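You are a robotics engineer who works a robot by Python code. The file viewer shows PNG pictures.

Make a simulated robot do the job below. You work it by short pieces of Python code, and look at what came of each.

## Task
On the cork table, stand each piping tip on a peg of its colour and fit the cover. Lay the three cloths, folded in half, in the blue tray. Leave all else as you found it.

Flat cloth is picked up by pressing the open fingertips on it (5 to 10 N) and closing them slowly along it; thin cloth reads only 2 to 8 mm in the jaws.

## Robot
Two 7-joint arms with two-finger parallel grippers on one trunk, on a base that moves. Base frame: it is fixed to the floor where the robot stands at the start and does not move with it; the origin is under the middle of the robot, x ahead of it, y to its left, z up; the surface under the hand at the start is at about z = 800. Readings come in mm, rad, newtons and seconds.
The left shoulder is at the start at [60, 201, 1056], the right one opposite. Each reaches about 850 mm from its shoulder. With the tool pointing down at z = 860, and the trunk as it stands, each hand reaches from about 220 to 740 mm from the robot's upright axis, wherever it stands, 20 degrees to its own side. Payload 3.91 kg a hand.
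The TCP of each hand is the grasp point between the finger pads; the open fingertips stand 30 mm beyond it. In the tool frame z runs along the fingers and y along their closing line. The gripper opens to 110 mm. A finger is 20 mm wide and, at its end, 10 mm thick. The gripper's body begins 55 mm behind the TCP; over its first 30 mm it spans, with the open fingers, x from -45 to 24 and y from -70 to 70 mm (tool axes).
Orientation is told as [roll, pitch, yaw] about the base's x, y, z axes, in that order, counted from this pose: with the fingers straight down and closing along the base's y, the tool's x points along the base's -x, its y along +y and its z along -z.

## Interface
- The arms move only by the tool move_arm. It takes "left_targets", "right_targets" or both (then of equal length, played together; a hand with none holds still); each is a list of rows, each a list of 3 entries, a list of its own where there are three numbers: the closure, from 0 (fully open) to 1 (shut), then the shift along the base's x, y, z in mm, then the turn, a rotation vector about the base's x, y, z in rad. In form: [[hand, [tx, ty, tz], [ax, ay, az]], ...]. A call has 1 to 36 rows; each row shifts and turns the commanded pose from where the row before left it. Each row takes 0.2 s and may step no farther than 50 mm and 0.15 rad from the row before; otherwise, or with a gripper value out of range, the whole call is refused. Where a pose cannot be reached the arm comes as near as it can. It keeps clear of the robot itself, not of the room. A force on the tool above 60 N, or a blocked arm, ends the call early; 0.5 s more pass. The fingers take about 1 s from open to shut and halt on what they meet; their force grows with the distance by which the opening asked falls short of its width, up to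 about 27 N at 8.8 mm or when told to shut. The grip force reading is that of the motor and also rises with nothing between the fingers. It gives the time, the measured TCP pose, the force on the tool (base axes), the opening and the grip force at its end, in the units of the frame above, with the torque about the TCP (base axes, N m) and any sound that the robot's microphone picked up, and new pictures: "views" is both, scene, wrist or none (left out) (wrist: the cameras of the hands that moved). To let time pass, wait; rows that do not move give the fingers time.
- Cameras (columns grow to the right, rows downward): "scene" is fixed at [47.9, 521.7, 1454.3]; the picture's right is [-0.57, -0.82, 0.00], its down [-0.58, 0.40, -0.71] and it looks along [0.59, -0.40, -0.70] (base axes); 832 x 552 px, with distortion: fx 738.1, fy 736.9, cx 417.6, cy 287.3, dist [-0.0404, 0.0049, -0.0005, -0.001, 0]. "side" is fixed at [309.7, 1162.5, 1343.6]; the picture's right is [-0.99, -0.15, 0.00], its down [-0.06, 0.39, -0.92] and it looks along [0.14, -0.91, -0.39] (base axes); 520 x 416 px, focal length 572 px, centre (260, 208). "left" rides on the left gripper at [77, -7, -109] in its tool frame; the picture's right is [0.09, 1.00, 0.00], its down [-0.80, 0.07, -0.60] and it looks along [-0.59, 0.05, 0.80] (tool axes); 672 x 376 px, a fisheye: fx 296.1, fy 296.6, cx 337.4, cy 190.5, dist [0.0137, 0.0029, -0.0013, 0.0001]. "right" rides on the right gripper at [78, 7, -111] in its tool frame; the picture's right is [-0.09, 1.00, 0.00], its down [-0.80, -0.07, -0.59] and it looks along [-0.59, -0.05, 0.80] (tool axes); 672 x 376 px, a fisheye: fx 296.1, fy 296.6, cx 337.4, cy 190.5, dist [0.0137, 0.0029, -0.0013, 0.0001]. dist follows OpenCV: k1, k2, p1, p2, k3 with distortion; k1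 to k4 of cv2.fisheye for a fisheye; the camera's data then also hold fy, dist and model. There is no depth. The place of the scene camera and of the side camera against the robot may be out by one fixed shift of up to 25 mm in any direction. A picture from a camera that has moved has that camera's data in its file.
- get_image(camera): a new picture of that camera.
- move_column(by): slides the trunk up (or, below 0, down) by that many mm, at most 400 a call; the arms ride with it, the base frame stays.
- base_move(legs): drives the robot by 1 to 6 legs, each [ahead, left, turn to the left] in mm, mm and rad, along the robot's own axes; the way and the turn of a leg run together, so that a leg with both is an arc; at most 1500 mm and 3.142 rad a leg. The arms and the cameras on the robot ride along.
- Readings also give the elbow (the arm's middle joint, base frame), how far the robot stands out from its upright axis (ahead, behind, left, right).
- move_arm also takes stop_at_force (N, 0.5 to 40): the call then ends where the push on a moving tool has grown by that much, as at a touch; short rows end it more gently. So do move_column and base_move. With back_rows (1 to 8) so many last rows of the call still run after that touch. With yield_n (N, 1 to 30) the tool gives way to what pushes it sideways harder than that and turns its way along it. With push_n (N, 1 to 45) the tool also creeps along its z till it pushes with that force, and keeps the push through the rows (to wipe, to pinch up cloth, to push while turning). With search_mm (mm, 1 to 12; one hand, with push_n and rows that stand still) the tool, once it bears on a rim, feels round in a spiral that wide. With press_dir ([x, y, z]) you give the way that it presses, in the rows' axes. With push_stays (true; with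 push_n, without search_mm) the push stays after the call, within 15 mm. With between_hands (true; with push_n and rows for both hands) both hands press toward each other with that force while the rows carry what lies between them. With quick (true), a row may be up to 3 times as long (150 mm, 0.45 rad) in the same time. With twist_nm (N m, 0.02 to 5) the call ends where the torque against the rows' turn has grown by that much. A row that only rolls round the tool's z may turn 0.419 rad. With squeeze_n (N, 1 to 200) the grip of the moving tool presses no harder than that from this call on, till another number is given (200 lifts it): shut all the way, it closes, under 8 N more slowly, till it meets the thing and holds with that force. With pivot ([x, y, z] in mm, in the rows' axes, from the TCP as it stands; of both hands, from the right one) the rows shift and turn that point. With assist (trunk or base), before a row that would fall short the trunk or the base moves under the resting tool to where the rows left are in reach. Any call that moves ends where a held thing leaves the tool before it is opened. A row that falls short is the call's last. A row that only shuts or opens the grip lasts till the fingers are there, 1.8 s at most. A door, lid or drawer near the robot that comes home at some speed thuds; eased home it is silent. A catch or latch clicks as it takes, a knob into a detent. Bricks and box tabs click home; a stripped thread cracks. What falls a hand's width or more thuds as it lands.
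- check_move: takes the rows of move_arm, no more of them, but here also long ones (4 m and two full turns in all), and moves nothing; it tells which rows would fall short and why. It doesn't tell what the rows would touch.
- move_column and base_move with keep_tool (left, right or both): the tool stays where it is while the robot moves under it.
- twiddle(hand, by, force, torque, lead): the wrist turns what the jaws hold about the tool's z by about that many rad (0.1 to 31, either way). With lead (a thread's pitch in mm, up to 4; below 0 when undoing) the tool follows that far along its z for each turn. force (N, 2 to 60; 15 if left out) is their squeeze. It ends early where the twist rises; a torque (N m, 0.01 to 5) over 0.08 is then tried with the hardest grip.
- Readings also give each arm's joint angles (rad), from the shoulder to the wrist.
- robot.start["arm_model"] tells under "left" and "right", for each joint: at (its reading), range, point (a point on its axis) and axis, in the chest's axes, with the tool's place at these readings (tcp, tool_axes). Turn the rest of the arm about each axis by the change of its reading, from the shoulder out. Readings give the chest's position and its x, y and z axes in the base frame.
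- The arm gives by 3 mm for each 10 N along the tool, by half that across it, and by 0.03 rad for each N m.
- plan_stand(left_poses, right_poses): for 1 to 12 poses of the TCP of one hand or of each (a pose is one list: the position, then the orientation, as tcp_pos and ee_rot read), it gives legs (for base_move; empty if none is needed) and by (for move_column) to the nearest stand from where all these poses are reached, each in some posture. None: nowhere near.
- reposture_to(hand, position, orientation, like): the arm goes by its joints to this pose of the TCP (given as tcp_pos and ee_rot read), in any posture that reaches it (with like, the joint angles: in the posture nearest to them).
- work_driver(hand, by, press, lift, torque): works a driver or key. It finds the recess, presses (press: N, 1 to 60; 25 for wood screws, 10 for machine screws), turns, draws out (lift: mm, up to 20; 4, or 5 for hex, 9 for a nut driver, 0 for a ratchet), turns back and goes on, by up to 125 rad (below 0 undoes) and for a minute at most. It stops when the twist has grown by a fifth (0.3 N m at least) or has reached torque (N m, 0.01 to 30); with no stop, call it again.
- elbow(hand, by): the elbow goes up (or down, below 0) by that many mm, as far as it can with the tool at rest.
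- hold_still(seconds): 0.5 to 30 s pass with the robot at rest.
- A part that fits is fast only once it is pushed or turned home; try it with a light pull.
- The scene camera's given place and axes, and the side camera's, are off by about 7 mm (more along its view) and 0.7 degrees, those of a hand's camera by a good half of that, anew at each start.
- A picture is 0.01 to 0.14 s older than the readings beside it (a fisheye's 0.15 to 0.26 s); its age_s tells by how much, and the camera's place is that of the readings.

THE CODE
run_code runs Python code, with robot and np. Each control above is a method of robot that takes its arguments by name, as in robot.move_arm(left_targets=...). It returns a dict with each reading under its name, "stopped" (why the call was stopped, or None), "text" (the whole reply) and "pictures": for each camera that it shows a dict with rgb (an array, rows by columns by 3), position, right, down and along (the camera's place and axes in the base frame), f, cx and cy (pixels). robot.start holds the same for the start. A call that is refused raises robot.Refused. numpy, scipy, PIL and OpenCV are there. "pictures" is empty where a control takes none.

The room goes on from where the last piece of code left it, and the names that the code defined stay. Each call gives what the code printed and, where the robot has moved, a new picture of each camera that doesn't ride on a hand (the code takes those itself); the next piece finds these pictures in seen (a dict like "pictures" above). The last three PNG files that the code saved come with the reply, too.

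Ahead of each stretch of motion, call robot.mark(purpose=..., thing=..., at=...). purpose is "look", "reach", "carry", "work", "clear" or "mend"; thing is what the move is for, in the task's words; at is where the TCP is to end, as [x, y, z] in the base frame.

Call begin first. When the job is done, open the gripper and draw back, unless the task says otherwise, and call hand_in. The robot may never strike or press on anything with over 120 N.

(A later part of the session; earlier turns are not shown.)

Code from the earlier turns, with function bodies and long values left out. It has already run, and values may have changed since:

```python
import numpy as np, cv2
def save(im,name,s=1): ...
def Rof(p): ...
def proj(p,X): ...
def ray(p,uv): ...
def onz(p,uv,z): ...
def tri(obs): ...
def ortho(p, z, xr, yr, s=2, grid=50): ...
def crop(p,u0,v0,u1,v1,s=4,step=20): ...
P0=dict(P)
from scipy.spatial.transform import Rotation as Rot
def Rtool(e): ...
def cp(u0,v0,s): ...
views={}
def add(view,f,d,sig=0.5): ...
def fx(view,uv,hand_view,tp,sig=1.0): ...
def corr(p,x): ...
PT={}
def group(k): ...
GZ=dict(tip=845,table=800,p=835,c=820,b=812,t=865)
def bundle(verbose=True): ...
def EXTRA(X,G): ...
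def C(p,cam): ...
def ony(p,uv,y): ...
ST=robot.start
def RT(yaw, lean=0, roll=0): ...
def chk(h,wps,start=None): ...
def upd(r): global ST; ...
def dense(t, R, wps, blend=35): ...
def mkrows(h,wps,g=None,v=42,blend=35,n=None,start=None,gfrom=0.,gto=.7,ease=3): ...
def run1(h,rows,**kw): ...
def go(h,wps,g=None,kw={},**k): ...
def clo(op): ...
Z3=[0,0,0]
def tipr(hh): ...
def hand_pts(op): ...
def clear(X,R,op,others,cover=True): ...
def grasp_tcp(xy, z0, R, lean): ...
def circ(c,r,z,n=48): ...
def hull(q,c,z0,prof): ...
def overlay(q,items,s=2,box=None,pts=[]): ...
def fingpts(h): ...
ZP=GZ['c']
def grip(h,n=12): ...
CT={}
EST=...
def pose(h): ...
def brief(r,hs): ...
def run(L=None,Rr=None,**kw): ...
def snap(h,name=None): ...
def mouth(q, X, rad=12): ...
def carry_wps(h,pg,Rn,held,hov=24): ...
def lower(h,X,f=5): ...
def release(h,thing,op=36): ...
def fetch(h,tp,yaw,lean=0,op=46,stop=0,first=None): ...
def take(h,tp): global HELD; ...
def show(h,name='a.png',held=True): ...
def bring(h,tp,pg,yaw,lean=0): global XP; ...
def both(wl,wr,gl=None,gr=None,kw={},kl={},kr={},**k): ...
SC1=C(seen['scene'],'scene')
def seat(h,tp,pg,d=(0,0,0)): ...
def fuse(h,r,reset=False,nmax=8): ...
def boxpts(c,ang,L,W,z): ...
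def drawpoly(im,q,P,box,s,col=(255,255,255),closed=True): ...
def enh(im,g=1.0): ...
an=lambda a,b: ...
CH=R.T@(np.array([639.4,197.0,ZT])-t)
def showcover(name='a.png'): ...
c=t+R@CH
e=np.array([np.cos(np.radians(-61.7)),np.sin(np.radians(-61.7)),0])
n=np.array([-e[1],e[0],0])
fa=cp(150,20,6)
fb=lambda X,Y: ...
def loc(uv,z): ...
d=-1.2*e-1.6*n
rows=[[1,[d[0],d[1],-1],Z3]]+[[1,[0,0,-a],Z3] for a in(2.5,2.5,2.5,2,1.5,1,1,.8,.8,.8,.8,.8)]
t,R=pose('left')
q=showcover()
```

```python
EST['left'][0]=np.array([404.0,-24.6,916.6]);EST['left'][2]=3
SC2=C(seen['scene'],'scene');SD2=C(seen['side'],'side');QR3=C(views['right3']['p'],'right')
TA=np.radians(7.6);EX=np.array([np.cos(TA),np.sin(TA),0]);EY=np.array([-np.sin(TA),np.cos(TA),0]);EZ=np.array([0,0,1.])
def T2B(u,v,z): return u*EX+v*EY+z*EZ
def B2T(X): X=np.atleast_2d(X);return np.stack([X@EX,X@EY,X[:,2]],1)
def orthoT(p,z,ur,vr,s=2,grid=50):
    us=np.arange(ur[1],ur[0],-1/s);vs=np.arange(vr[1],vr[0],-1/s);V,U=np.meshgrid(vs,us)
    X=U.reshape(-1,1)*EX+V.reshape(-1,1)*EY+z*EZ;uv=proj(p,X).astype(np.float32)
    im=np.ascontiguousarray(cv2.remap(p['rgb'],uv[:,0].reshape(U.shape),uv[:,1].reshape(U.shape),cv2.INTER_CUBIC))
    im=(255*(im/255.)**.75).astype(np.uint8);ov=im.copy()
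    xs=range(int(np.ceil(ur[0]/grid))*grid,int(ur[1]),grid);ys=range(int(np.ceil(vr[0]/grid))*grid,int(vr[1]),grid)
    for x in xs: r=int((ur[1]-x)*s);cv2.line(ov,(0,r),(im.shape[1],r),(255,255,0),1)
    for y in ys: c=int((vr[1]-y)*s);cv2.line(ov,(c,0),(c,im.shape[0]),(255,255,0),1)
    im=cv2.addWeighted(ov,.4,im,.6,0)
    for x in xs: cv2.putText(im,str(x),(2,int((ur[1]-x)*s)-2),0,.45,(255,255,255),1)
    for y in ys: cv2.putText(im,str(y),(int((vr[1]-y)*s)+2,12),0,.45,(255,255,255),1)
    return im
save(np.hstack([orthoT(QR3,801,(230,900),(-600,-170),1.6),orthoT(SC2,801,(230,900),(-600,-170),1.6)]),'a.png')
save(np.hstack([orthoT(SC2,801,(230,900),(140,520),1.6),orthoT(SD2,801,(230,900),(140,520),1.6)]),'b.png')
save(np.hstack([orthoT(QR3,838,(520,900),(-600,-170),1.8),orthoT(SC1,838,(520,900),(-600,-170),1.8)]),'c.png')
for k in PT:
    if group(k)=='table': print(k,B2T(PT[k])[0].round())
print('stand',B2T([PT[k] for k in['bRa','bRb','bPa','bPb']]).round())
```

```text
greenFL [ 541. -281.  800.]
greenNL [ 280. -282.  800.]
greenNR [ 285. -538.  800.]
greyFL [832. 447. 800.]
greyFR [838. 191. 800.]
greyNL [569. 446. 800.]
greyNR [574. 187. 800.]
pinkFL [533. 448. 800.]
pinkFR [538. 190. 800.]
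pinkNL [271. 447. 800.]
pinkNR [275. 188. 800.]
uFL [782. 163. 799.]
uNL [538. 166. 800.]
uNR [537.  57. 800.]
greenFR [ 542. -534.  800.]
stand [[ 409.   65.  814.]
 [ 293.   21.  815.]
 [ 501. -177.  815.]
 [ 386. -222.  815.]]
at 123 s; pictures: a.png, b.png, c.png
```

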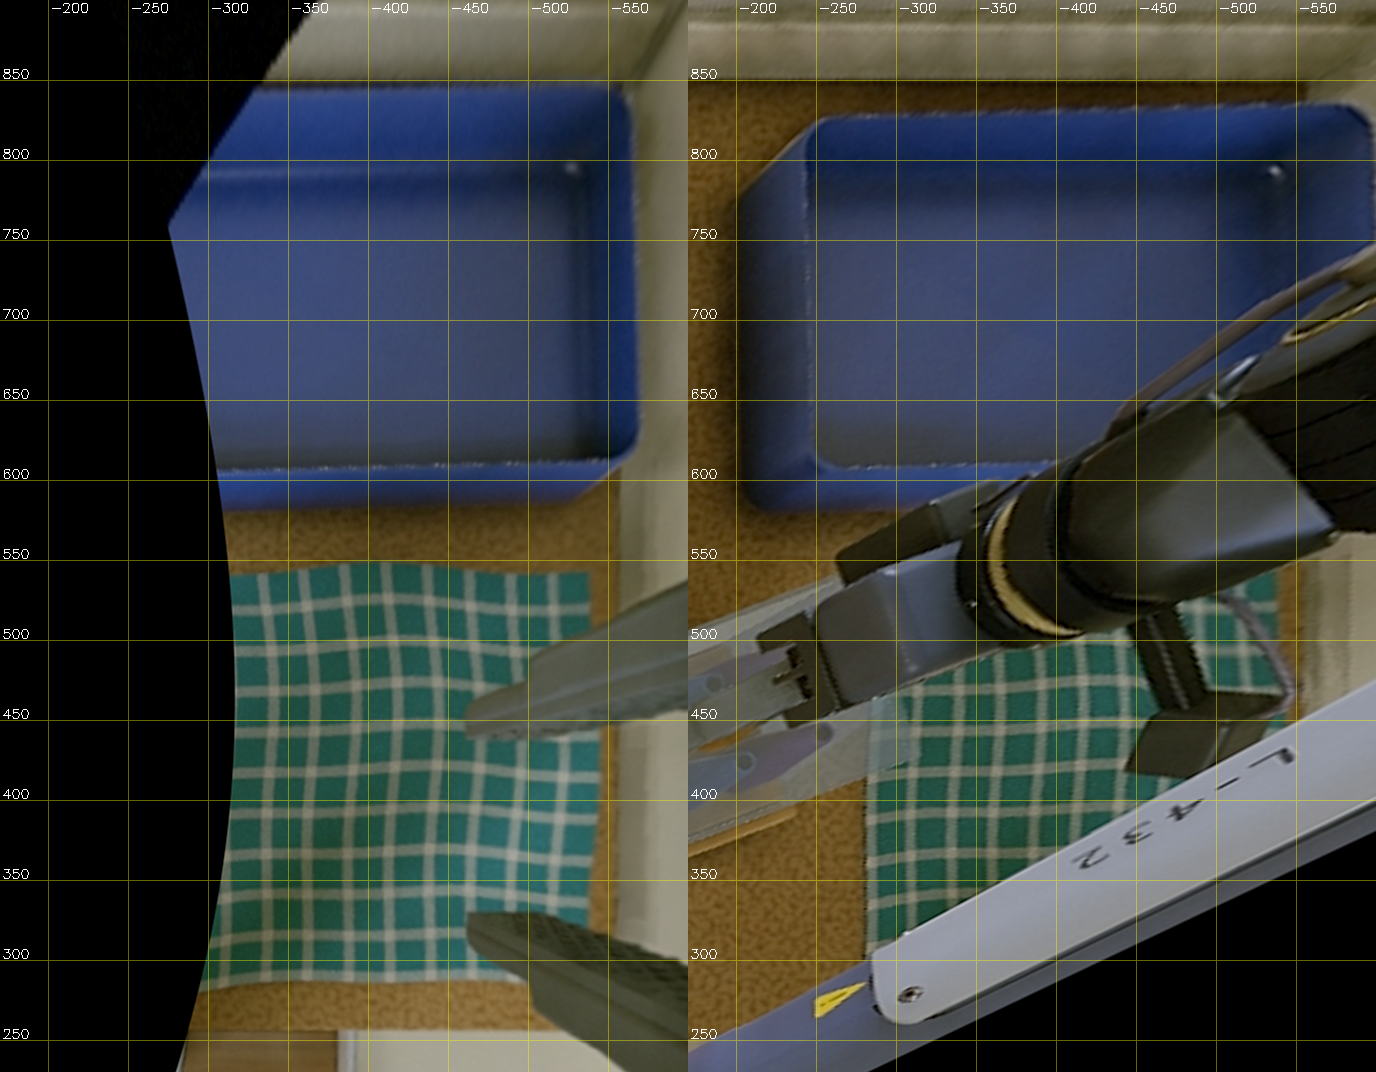

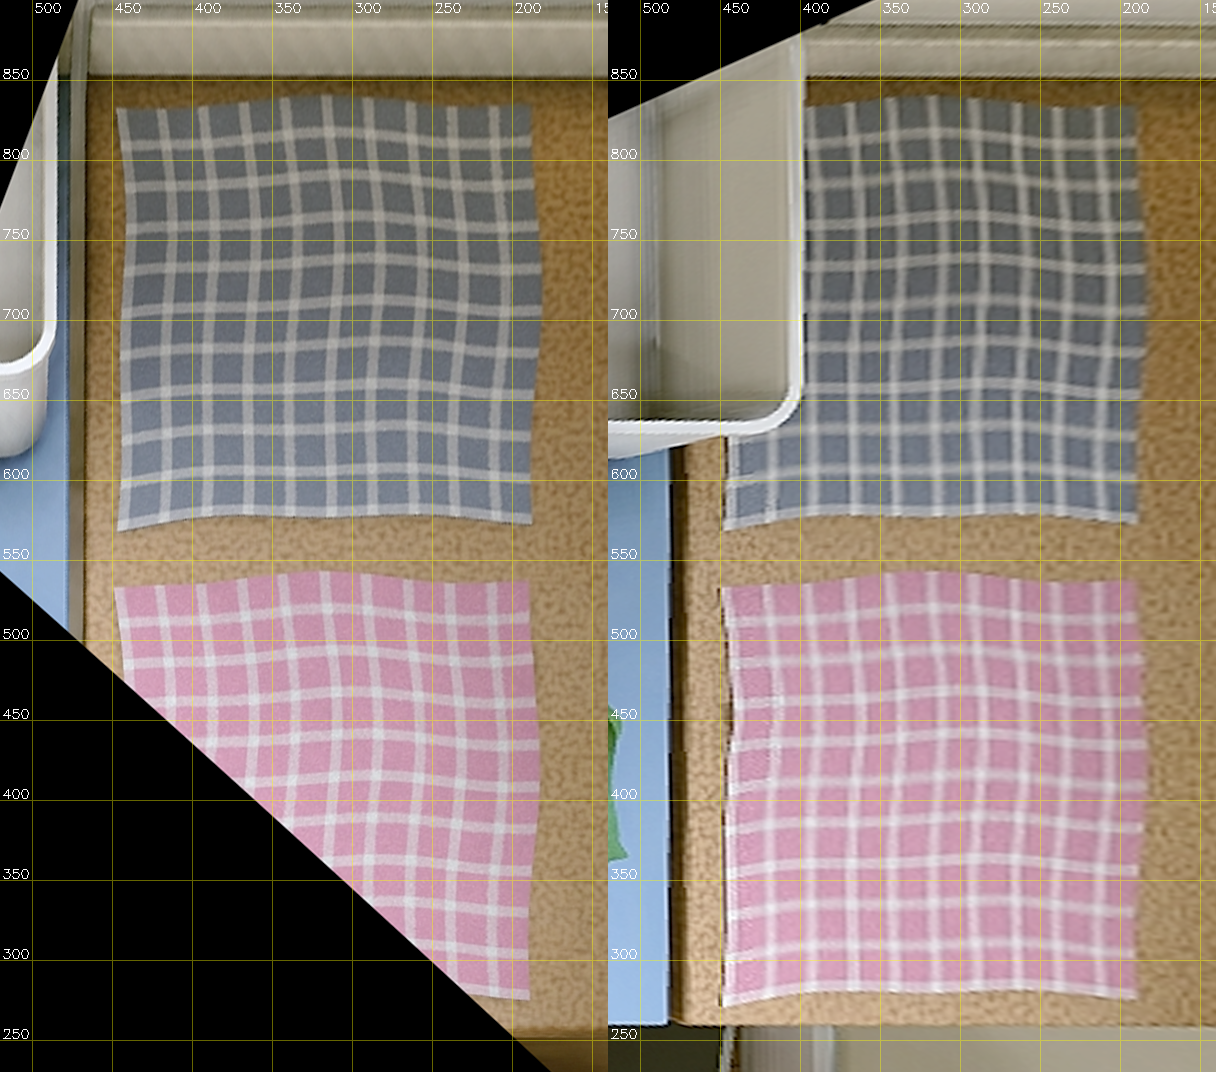

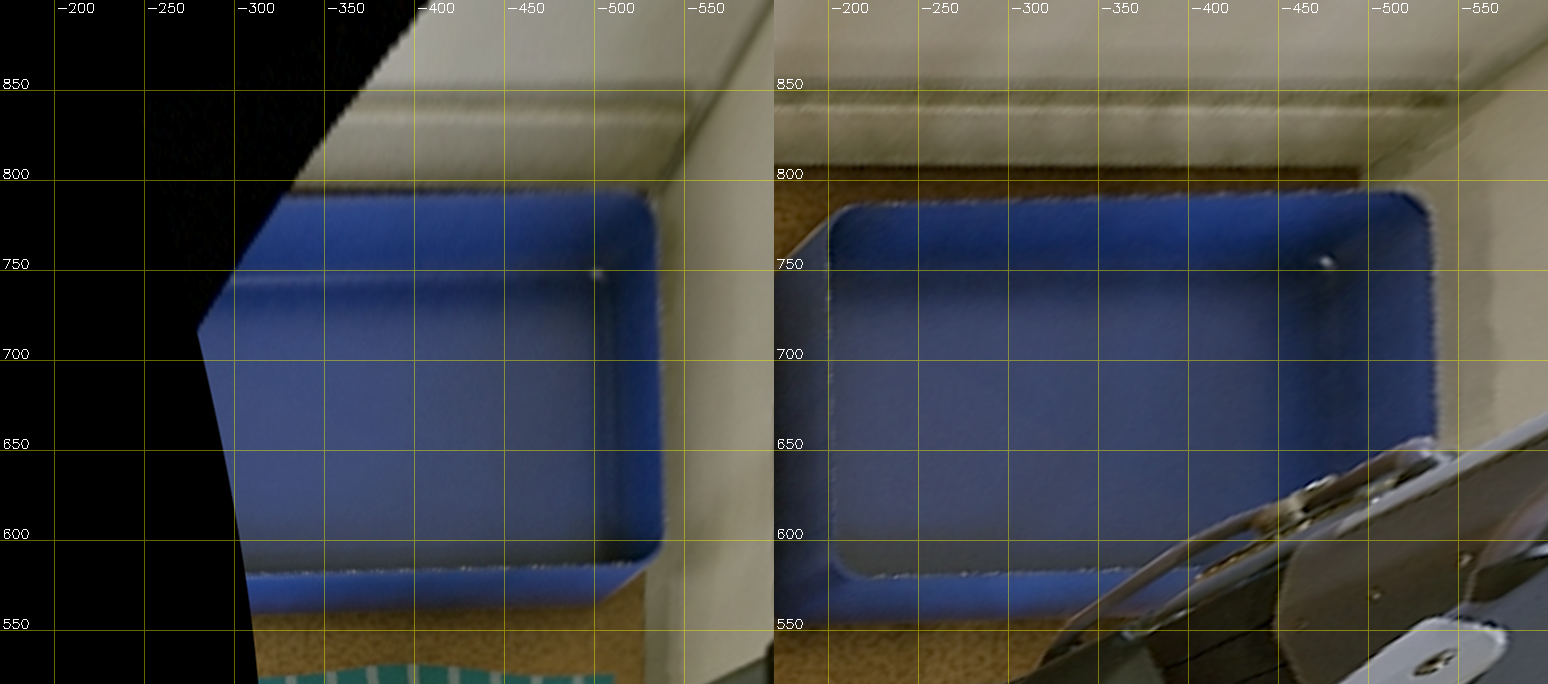

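```python
def camat(h,t,R):
    p=dict(P0[h]);p['position']=np.array(t)+R@CT[h][0];p['right'],p['down'],p['along']=CT[h][1]@R.T;return C(p,h)
ql=camat('right',[341.1,43.2,879.5],RT(-17))
for z in(150,200,250,300):
    print(z,'lost',onz(ql,[(193,0),(205,13),(222,22),(235,22)],z)[:,:2].round().tolist(),'r3',onz(QR3,[(133,0),(145,5),(170,4),(193,0)],z)[:,:2].round().tolist(),'side',onz(SD2,[(425,372),(470,376),(505,383)],z)[:,:2].round().tolist())
print('dark thing',onz(QR3,[(47,19),(75,11),(79,0)],0).round(),onz(QR3,[(47,19),(75,11),(79,0)],200).round())
print('legs on floor',B2T(onz(QR3,[(104,101),(49,122)],0)).round())
ql2=C(views['left2']['p'],'left');ql3=C(views['left3']['p'],'left')
save(np.hstack([enh(crop(ql2,560,100,672,340,4)),enh(crop(ql3,560,100,672,340,4))]),'a.png')
save(enh(crop(QR3,0,0,240,220,5)),'b.png')
print(ST['stands out'])
```

```text
150 lost [[90.0, -280.0], [143.0, -267.0], [193.0, -235.0], [212.0, -202.0]] r3 [[-260.0, -196.0], [-211.0, -224.0], [-109.0, -238.0], [-22.0, -238.0]] side [[35.0, -362.0], [-101.0, -364.0], [-201.0, -346.0]]
200 lost [[101.0, -259.0], [151.0, -247.0], [198.0, -217.0], [216.0, -185.0]] r3 [[-224.0, -199.0], [-177.0, -226.0], [-81.0, -239.0], [2.0, -239.0]] side [[47.0, -298.0], [-84.0, -300.0], [-179.0, -283.0]]
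250 lost [[112.0, -238.0], [159.0, -226.0], [203.0, -198.0], [219.0, -169.0]] r3 [[-188.0, -202.0], [-143.0, -227.0], [-52.0, -240.0], [26.0, -240.0]] side [[59.0, -234.0], [-66.0, -236.0], [-157.0, -220.0]]
300 lost [[123.0, -217.0], [167.0, -206.0], [207.0, -180.0], [223.0, -152.0]] r3 [[-151.0, -205.0], [-109.0, -229.0], [-24.0, -241.0], [50.0, -241.0]] side [[71.0, -170.0], [-48.0, -172.0], [-136.0, -156.0]]
dark thing [[-935. -140.    0.]
 [-718. -155.    0.]
 [-682. -112.    0.]] [[-688. -161.  200.]
 [-510. -174.  200.]
 [-480. -138.  200.]]
legs on floor [[ -719.  -520.     0.]
 [-1229.  -524.     0.]]
[501.0, 287.0, 298.0, 377.0]
at 123 s; pictures: a.png, b.png
```

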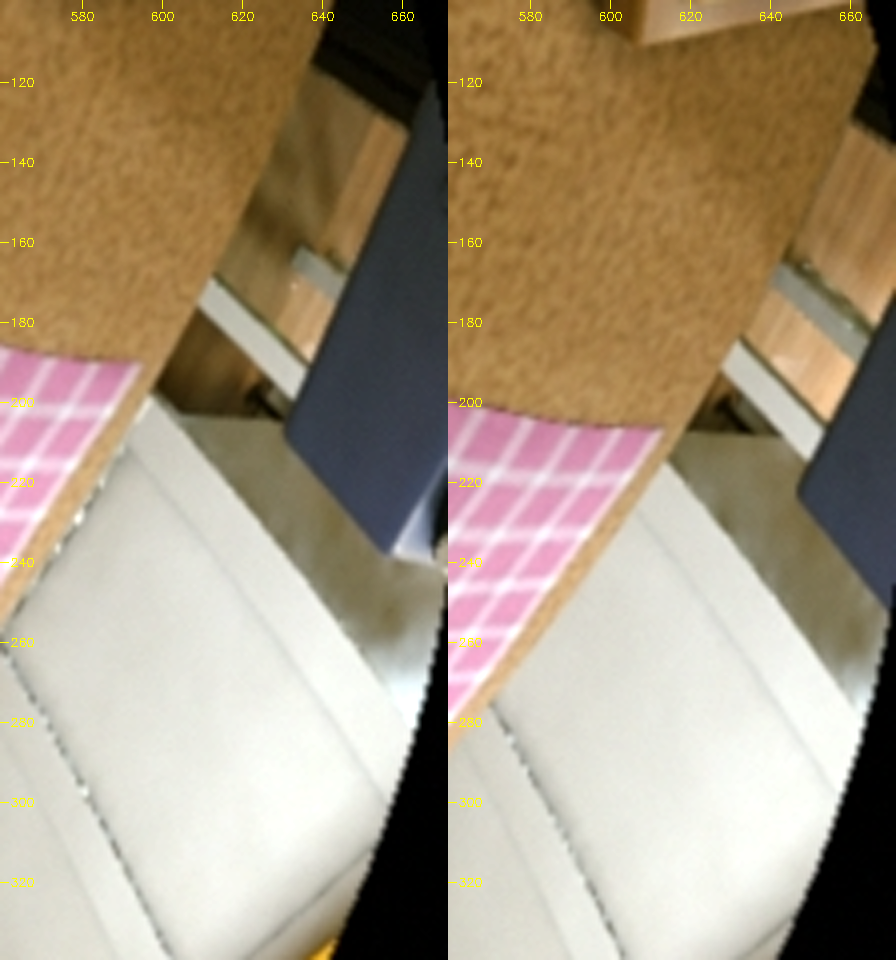

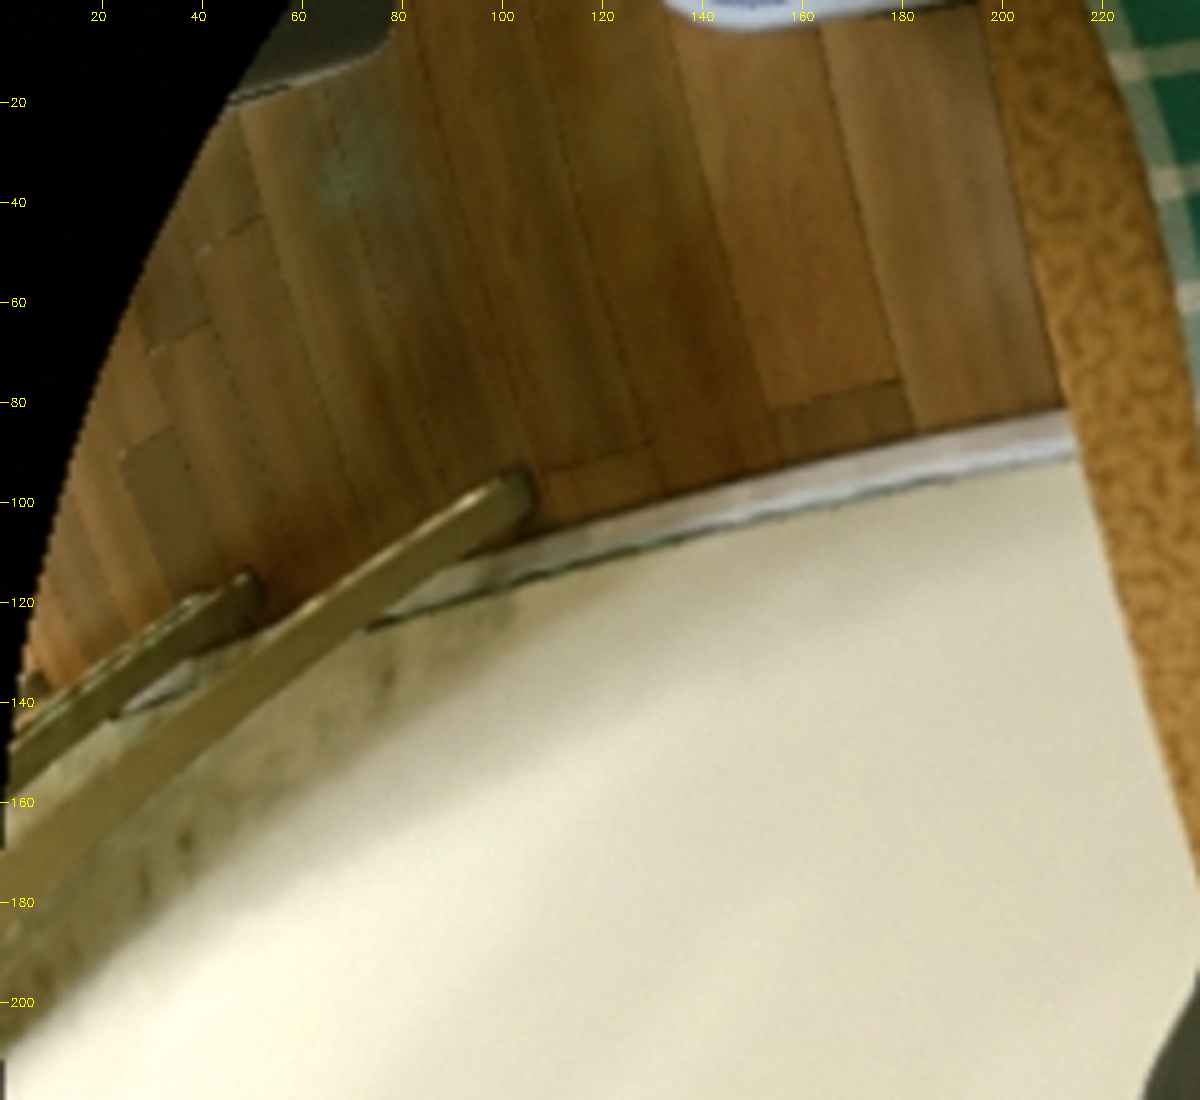

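```python
RC0=RT(np.degrees(TA)-90)
def RC(roll=0): return Rot.from_rotvec(-EY*np.radians(roll)).as_matrix()@RC0
def FT(u,v,z,roll=0):
    R=RC(roll);return (T2B(u,v,z)-30*R[:,2],R)
def rowsabs(h,wps,start=None):
    t,R=start or pose(h);rows=[]
    for X,Rn in wps:
        rows.append([0.5,(np.array(X)-t).tolist(),Rot.from_matrix(Rn@R.T).as_rotvec().tolist()]);t=np.array(X,float);R=Rn
    return rows
def chk2(wl,wr): return robot.check_move(left_targets=rowsabs('left',wl),right_targets=rowsabs('right',wr))['text']
print(RC(25)[:,2],RC0[:,0])
tl,Rl=pose('left');tr,Rr=pose('right')
for S in(90,95,100):
    wl=[(tl+[0,0,60],Rl),FT(408,300,940),FT(408,317+S,880),FT(408,317+S,802),FT(408,317+S,970)]
    wr=[(tr,Rr),FT(408,0,960),FT(408,317-S,880),FT(408,317-S,802),FT(408,317-S,970)]
    print(S,chk2(wl,wr))
# other stands, tested by moving the targets into the present base frame
def emu(wps,bu,bv,phi,dz):
    b=T2B(bu,bv,dz);M=Rot.from_euler('z',-(np.radians(phi)+TA)).as_matrix()
    return [(M@(X-b),M@R) for X,R in wps]
up=[(tl+[0,0,60],Rl)],[(tr,Rr)]
for name,st,f in [('tray',(60,-130,-7.6,60),lambda s:[FT(560,-250+s,980),FT(640,-370+s,975,15),FT(790,-370+s,945,35),FT(770,-370+s,915,33),FT(700,-370+s,850,28),FT(650,-370+s,812,25)]),
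    ('green',(60,-130,-7.6,60),lambda s:[FT(415,-410+s,980),FT(415,-410+s,802),FT(415,-410+s,970)]),
    ('grey',(75,150,8,60),lambda s:[FT(560,317+s,980),FT(705,317+s,880),FT(705,317+s,802),FT(690,317+s,900),FT(640,317+s,970)])]:
    print(name,chk2(up[0]+emu(f(92),*st),up[1]+emu(f(-92),*st)))
```

```text
[ 0.41890579  0.05589397 -0.90630779] [-0.13225639  0.99121554  0.        ]
90 every row is in reach
95 every row is in reach
100 every row is in reach
tray every row is in reach
green every row is in reach
grey every row is in reach
at 123 s; pictures: scene, side
```

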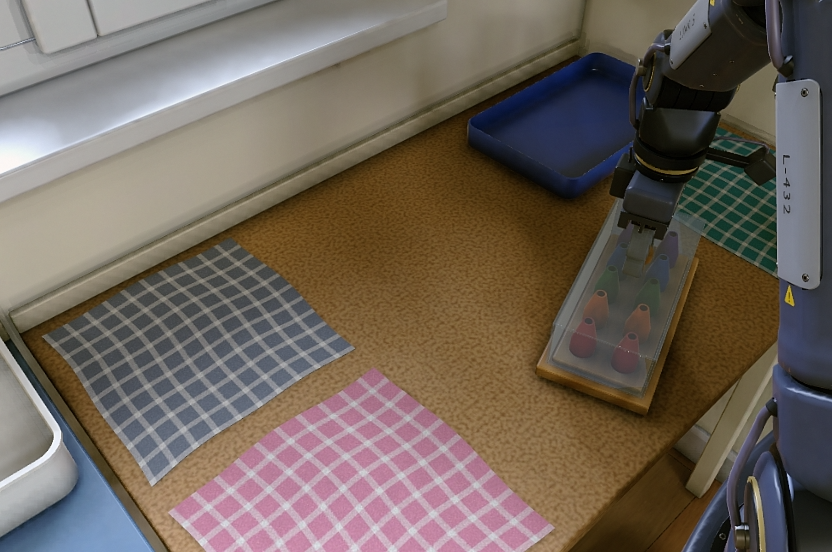

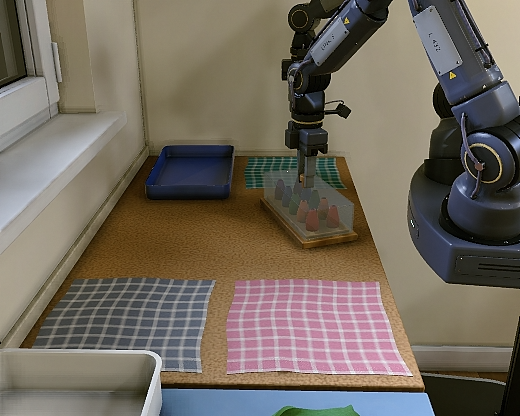

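```python
release('left','cover',op=46)
tl,Rl=pose('left');tr,Rr=pose('right')
PL=FT(405.5,415,809);PR=FT(406.5,219,809)
wl=[(tl+[0,0,62],Rl),FT(405.5,300,940),FT(405.5,415,900),PL]
wr=[FT(430,-80,985),FT(406.5,219,920),PR]
n=26
L=mkrows('left',wl,clo(46),n=n,blend=35);Rr_=mkrows('right',wr,clo(46),n=n,blend=60)
a=tl.copy();b=tr.copy()
for l,r_ in zip(L,Rr_):
    a=a+l[1];b=b+r_[1];print(B2T(a)[0].round(),B2T(b)[0].round(),round(np.linalg.norm(l[1])),round(np.linalg.norm(l[2]),2),round(np.linalg.norm(r_[1])))
print(robot.check_move(left_targets=L,right_targets=Rr_)['text'])
```

```text
t 124.7 stopped: None
  left [403.7, -24.6, 920.4] [-0.001, 0.001, 0.486] est [403.9 -24.6 917.6] F [-1.0, 0.2, -1.1] open 46.1 gf 0.1
[397. -78. 929.] [ 394. -375. 1010.] 12 0.0 10
[397. -77. 953.] [ 397. -355. 1010.] 23 0.0 20
[397. -69. 974.] [ 400. -325. 1011.] 24 0.03 30
[398. -49. 979.] [ 404. -295. 1011.] 21 0.12 30
[398. -25. 978.] [ 408. -265. 1012.] 23 0.12 30
[399.  -2. 978.] [ 411. -235. 1012.] 23 0.12 30
[399.  21. 977.] [ 415. -205. 1013.] 23 0.12 30
[400.  44. 976.] [ 418. -175. 1013.] 23 0.12 30
[400.  67. 976.] [ 422. -145. 1014.] 23 0.12 30
[401.  91. 975.] [ 425. -115. 1014.] 23 0.12 30
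[401. 114. 975.] [ 427.  -85. 1012.] 23 0.12 30
[402. 137. 974.] [ 427.  -56. 1009.] 23 0.12 30
[402. 160. 974.] [ 426.  -26. 1003.] 23 0.12 30
[403. 184. 973.] [423.   3. 997.] 23 0.12 30
[403. 207. 972.] [421.  33. 990.] 23 0.12 30
[404. 230. 972.] [419.  62. 984.] 23 0.12 30
[404. 253. 971.] [417.  92. 978.] 23 0.12 30
[405. 277. 971.] [414. 121. 971.] 23 0.12 30
[405. 302. 967.] [412. 150. 965.] 26 0.12 30
[405. 333. 958.] [410. 178. 957.] 32 0.0 29
[406. 367. 947.] [408. 199. 944.] 36 0.0 25
[406. 398. 933.] [407. 213. 924.] 34 0.0 24
[406. 413. 909.] [407. 219. 899.] 29 0.0 26
[405. 415. 875.] [406. 219. 869.] 34 0.0 30
[405. 415. 851.] [406. 219. 849.] 24 0.0 20
[405. 415. 839.] [406. 219. 839.] 12 0.0 10
every row is in reach
at 125 s; pictures: scene, side
```

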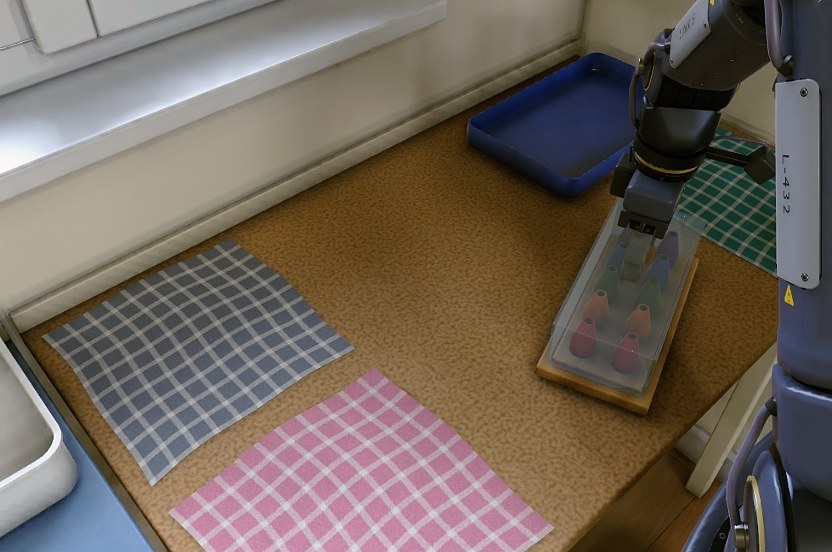

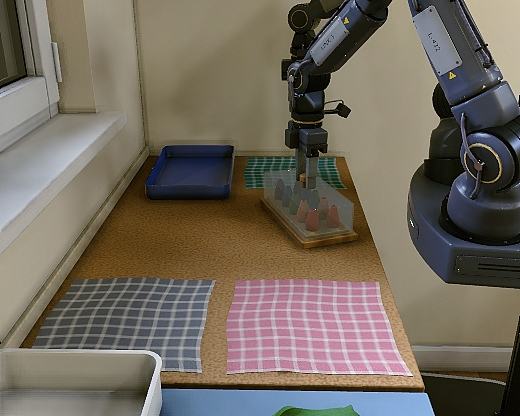

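```python
wl=[(tl+[0,0,62],Rl),FT(405.5,415,925),PL]
wr=[FT(425,-40,960),FT(406.5,219,915),PR]
L=mkrows('left',wl,clo(46),n=25,blend=45);Rr_=[[clo(46),Z3,Z3]]*3+mkrows('right',wr,clo(46),n=22,blend=60)
a=tl.copy();b=tr.copy();g=[]
for l,r_ in zip(L,Rr_):
    a=a+l[1];b=b+r_[1];g.append(round(float((a-b)@EY)))
print(g,max(np.linalg.norm(l[2]) for l in L))
c=robot.check_move(left_targets=L,right_targets=Rr_)['text'];print(c)
assert min(g)>=190 and c=='every row is in reach'
robot.mark(purpose='reach',thing='pink cloth',at=PL[0].tolist())
run(L=L,Rr=Rr_)
def wr2(a='a.png'):
    ql=snap('left');qr=snap('right');save(np.vstack([crop(ql,60,0,620,260,2.4),crop(qr,60,0,620,260,2.4)]),a);return ql,qr
ql,qr=wr2()
save(np.hstack([orthoT(ql,801,(250,560),(250,520),2.5),orthoT(qr,801,(250,560),(60,330),2.5)]),'b.png')
```

```text
[307, 308, 318, 327, 331, 323, 316, 308, 301, 293, 285, 278, 270, 263, 256, 248, 241, 234, 227, 218, 208, 199, 196, 196, 196] 0.10945585954905808
every row is in reach
t 130.8 stopped: None
  left [346.0, 467.2, 837.1] [0.003, 0.0, -1.44] est [346.8 465.4 838.6] F [-0.6, 0.2, -0.2] open 46.1 gf 0.0
  right [375.2, 269.3, 838.4] [-0.002, -0.003, -1.435] est [374.3 270.5 838.8] F [-0.1, -0.4, -0.6] open 45.5 gf 0.0
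at 131 s; pictures: scene, side, a.png, b.png
```

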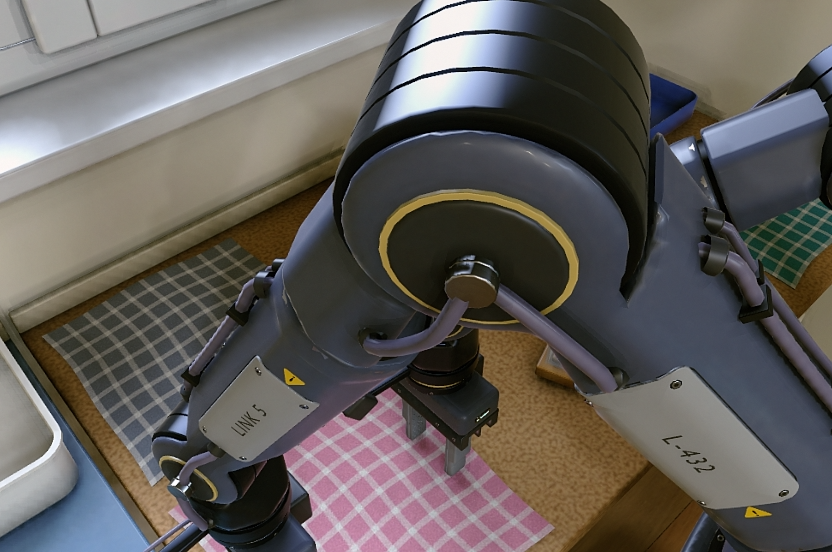

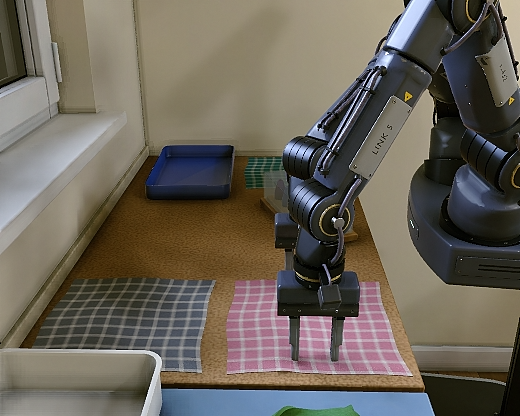

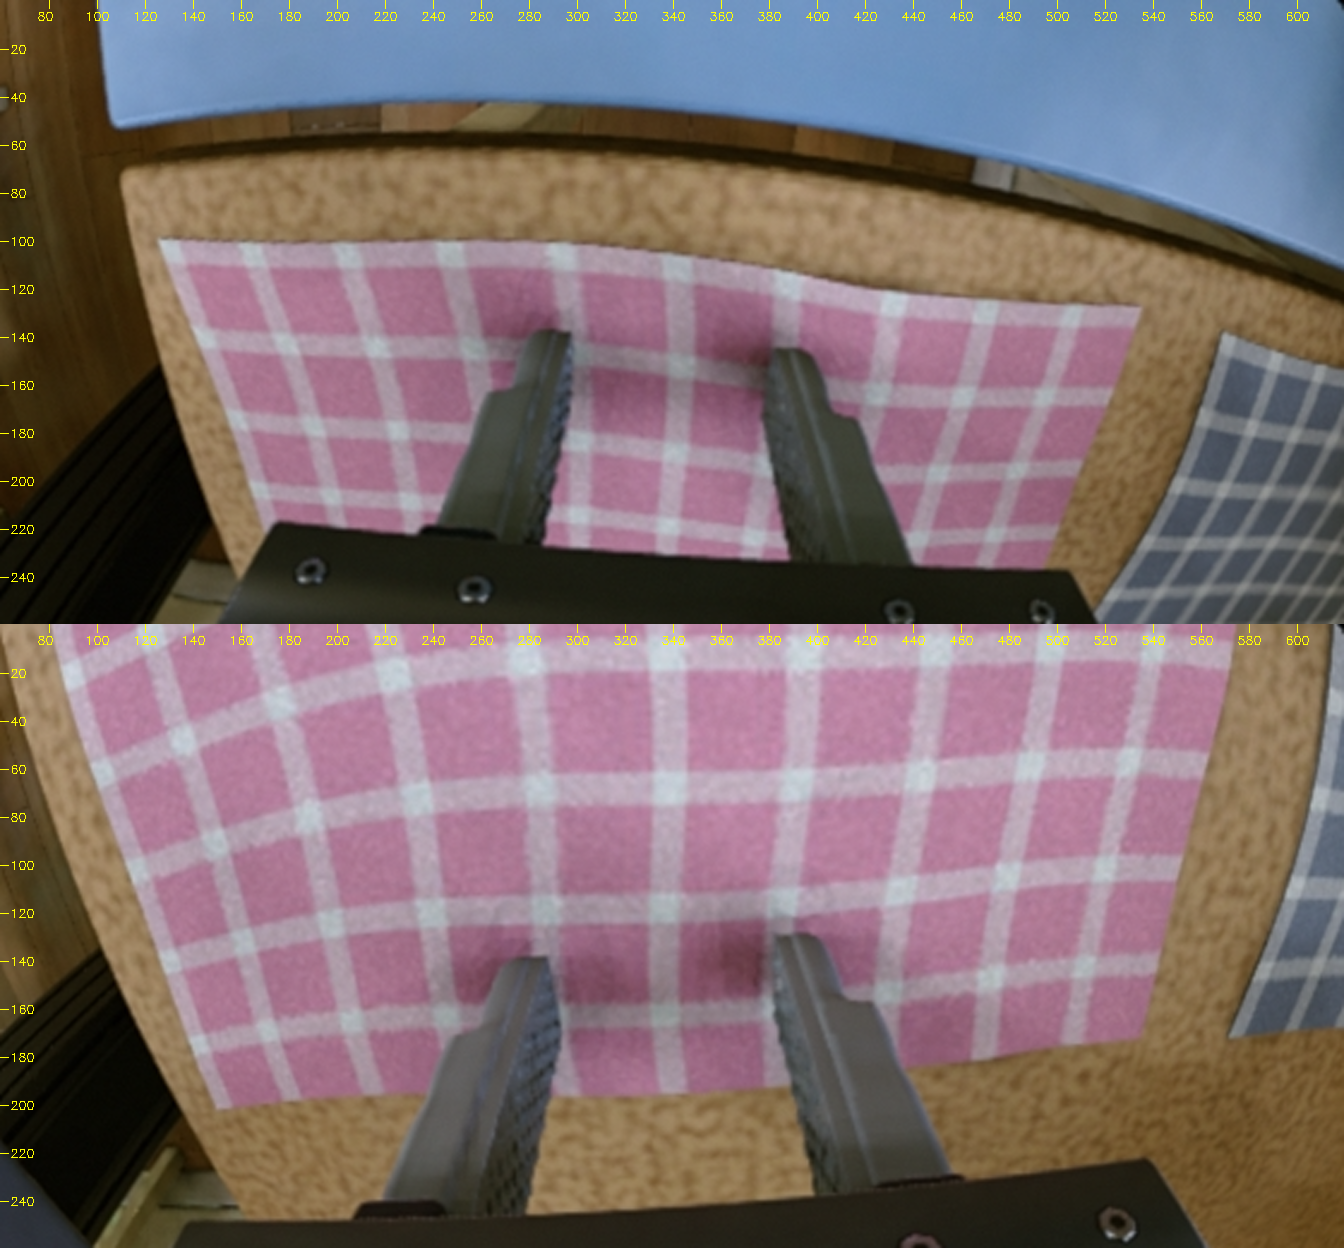

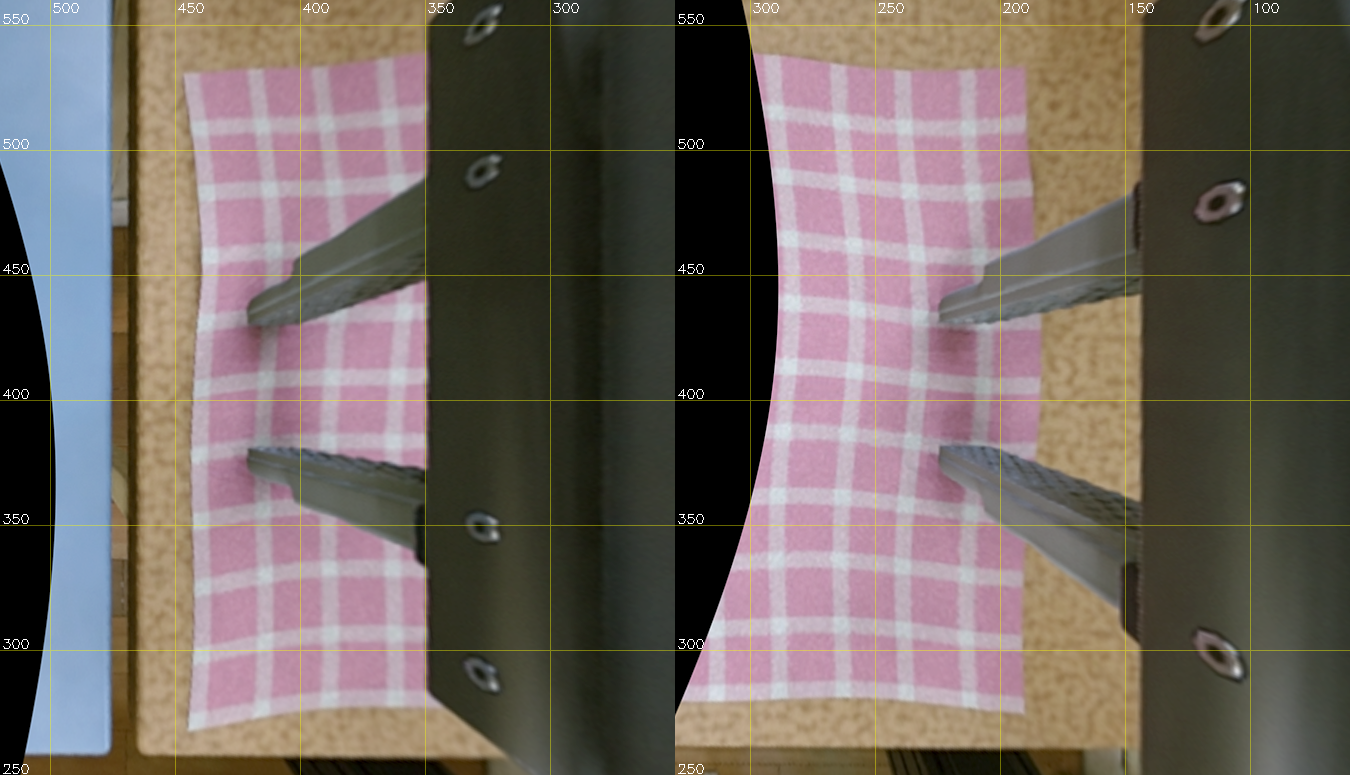

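```python
def pinch(name,op=46,down=4,n=9):
    robot.mark(purpose='work',thing=name,at=(pose('left')[0]+[0,0,-7]).tolist())
    c0=clo(op)
    rows=[[c0,[0,0,-down],Z3]]+[[c0,Z3,Z3]]*4+[[c0+(1-c0)*(i+1)/n,Z3,Z3] for i in range(n)]+[[1,Z3,Z3]]
    return run(L=rows,Rr=rows,push_n=7,squeeze_n=200)
r=pinch('pink cloth')
ql,qr=wr2()
```

```text
t 139.4 stopped: None
  left [347.0, 465.7, 831.4] [-0.001, 0.002, -1.433] est [346.9 465.5 831.4] F [-1.5, -1.0, 6.5] open 2.1 gf 27.0
  right [375.8, 271.5, 830.6] [0.0, -0.005, -1.435] est [374.6 270.7 830.6] F [-0.9, -1.0, 8.9] open 6.4 gf 3.0
at 139 s; pictures: scene, side, a.png
```

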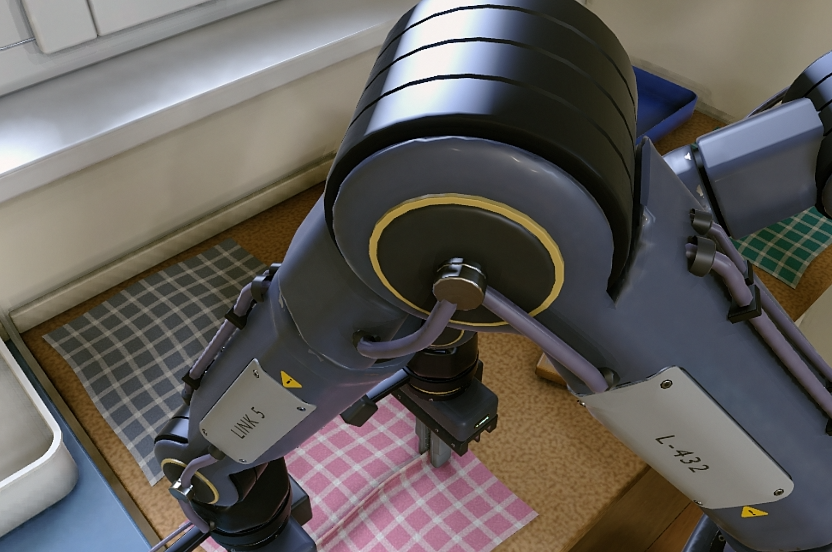

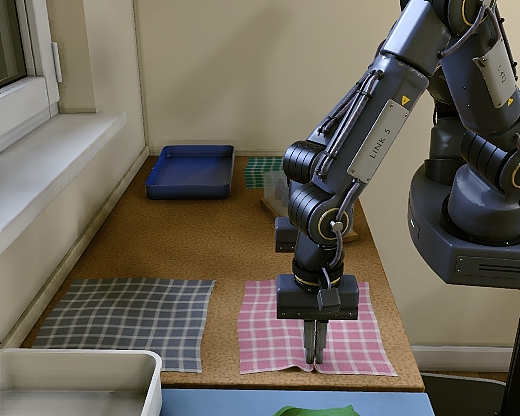

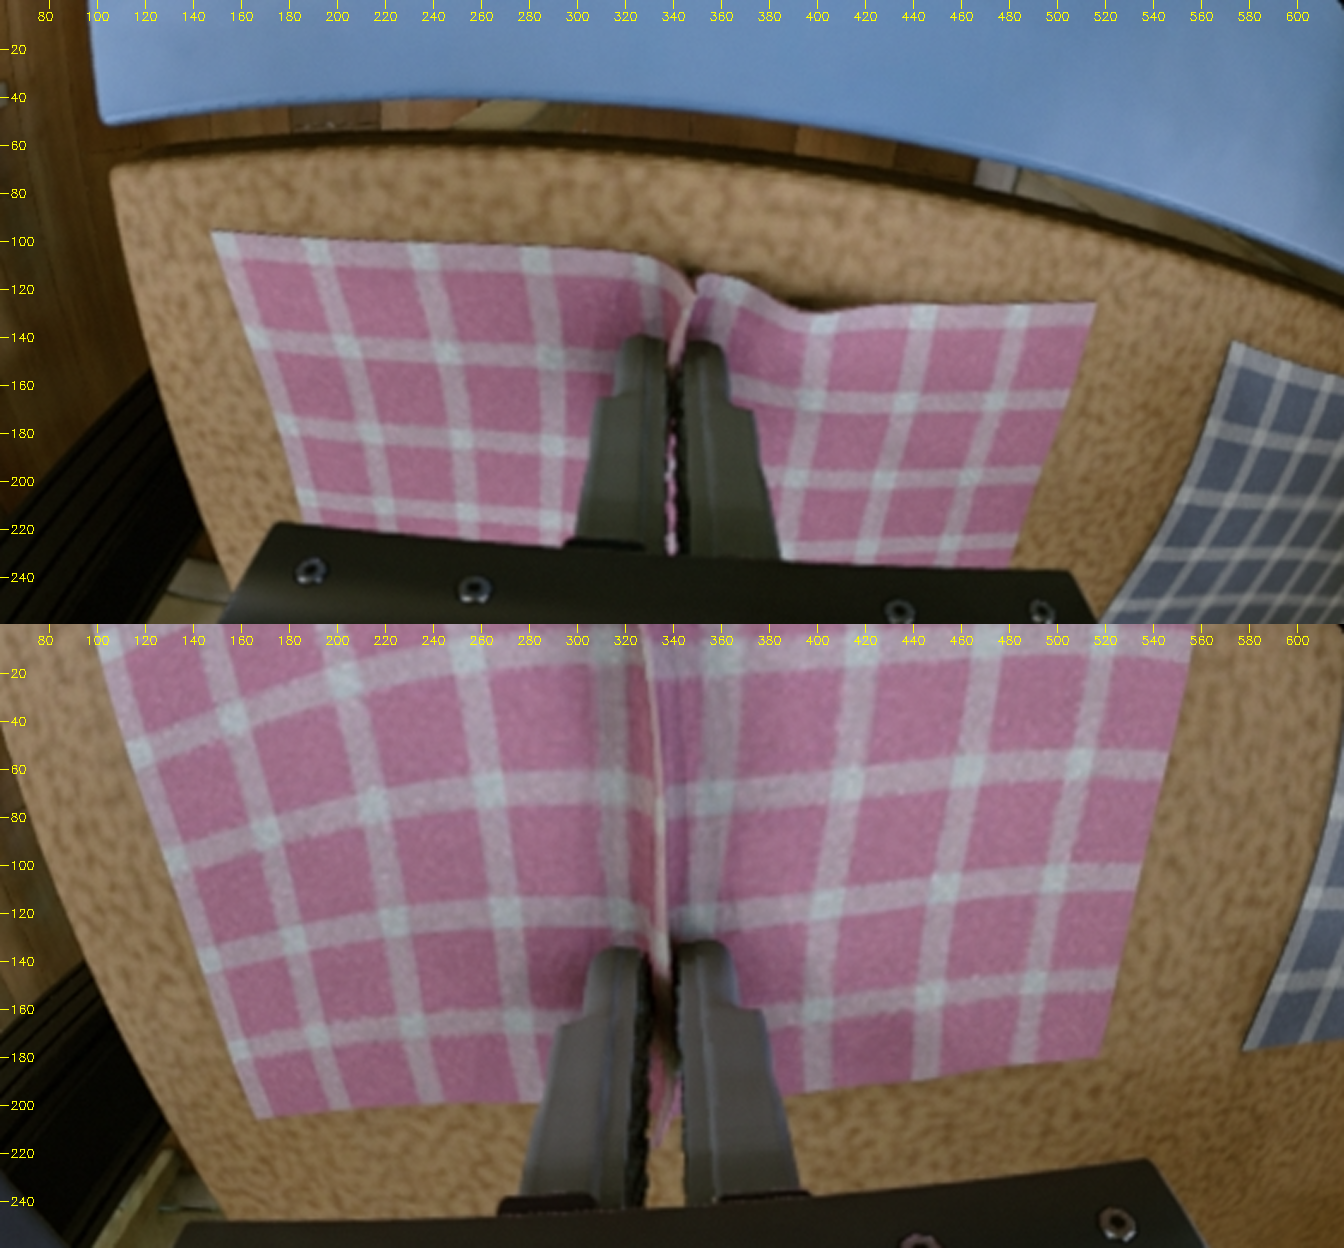

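```python
r=run(Rr=[[1,Z3,Z3]]*2,squeeze_n=200)
print(r['left_opening'],r['left_grip_force'],r['left_ft_force'])
ql,qr=wr2()
```

```text
t 139.9 stopped: None
  right [375.8, 271.5, 830.6] [0.0, -0.005, -1.435] est [374.8 270.8 830.6] F [-1.2, -1.9, 8.1] open 6.4 gf 2.7
2.1 27.0 [-1.3, -0.9, 7.7]
at 140 s; pictures: scene, side, a.png
```

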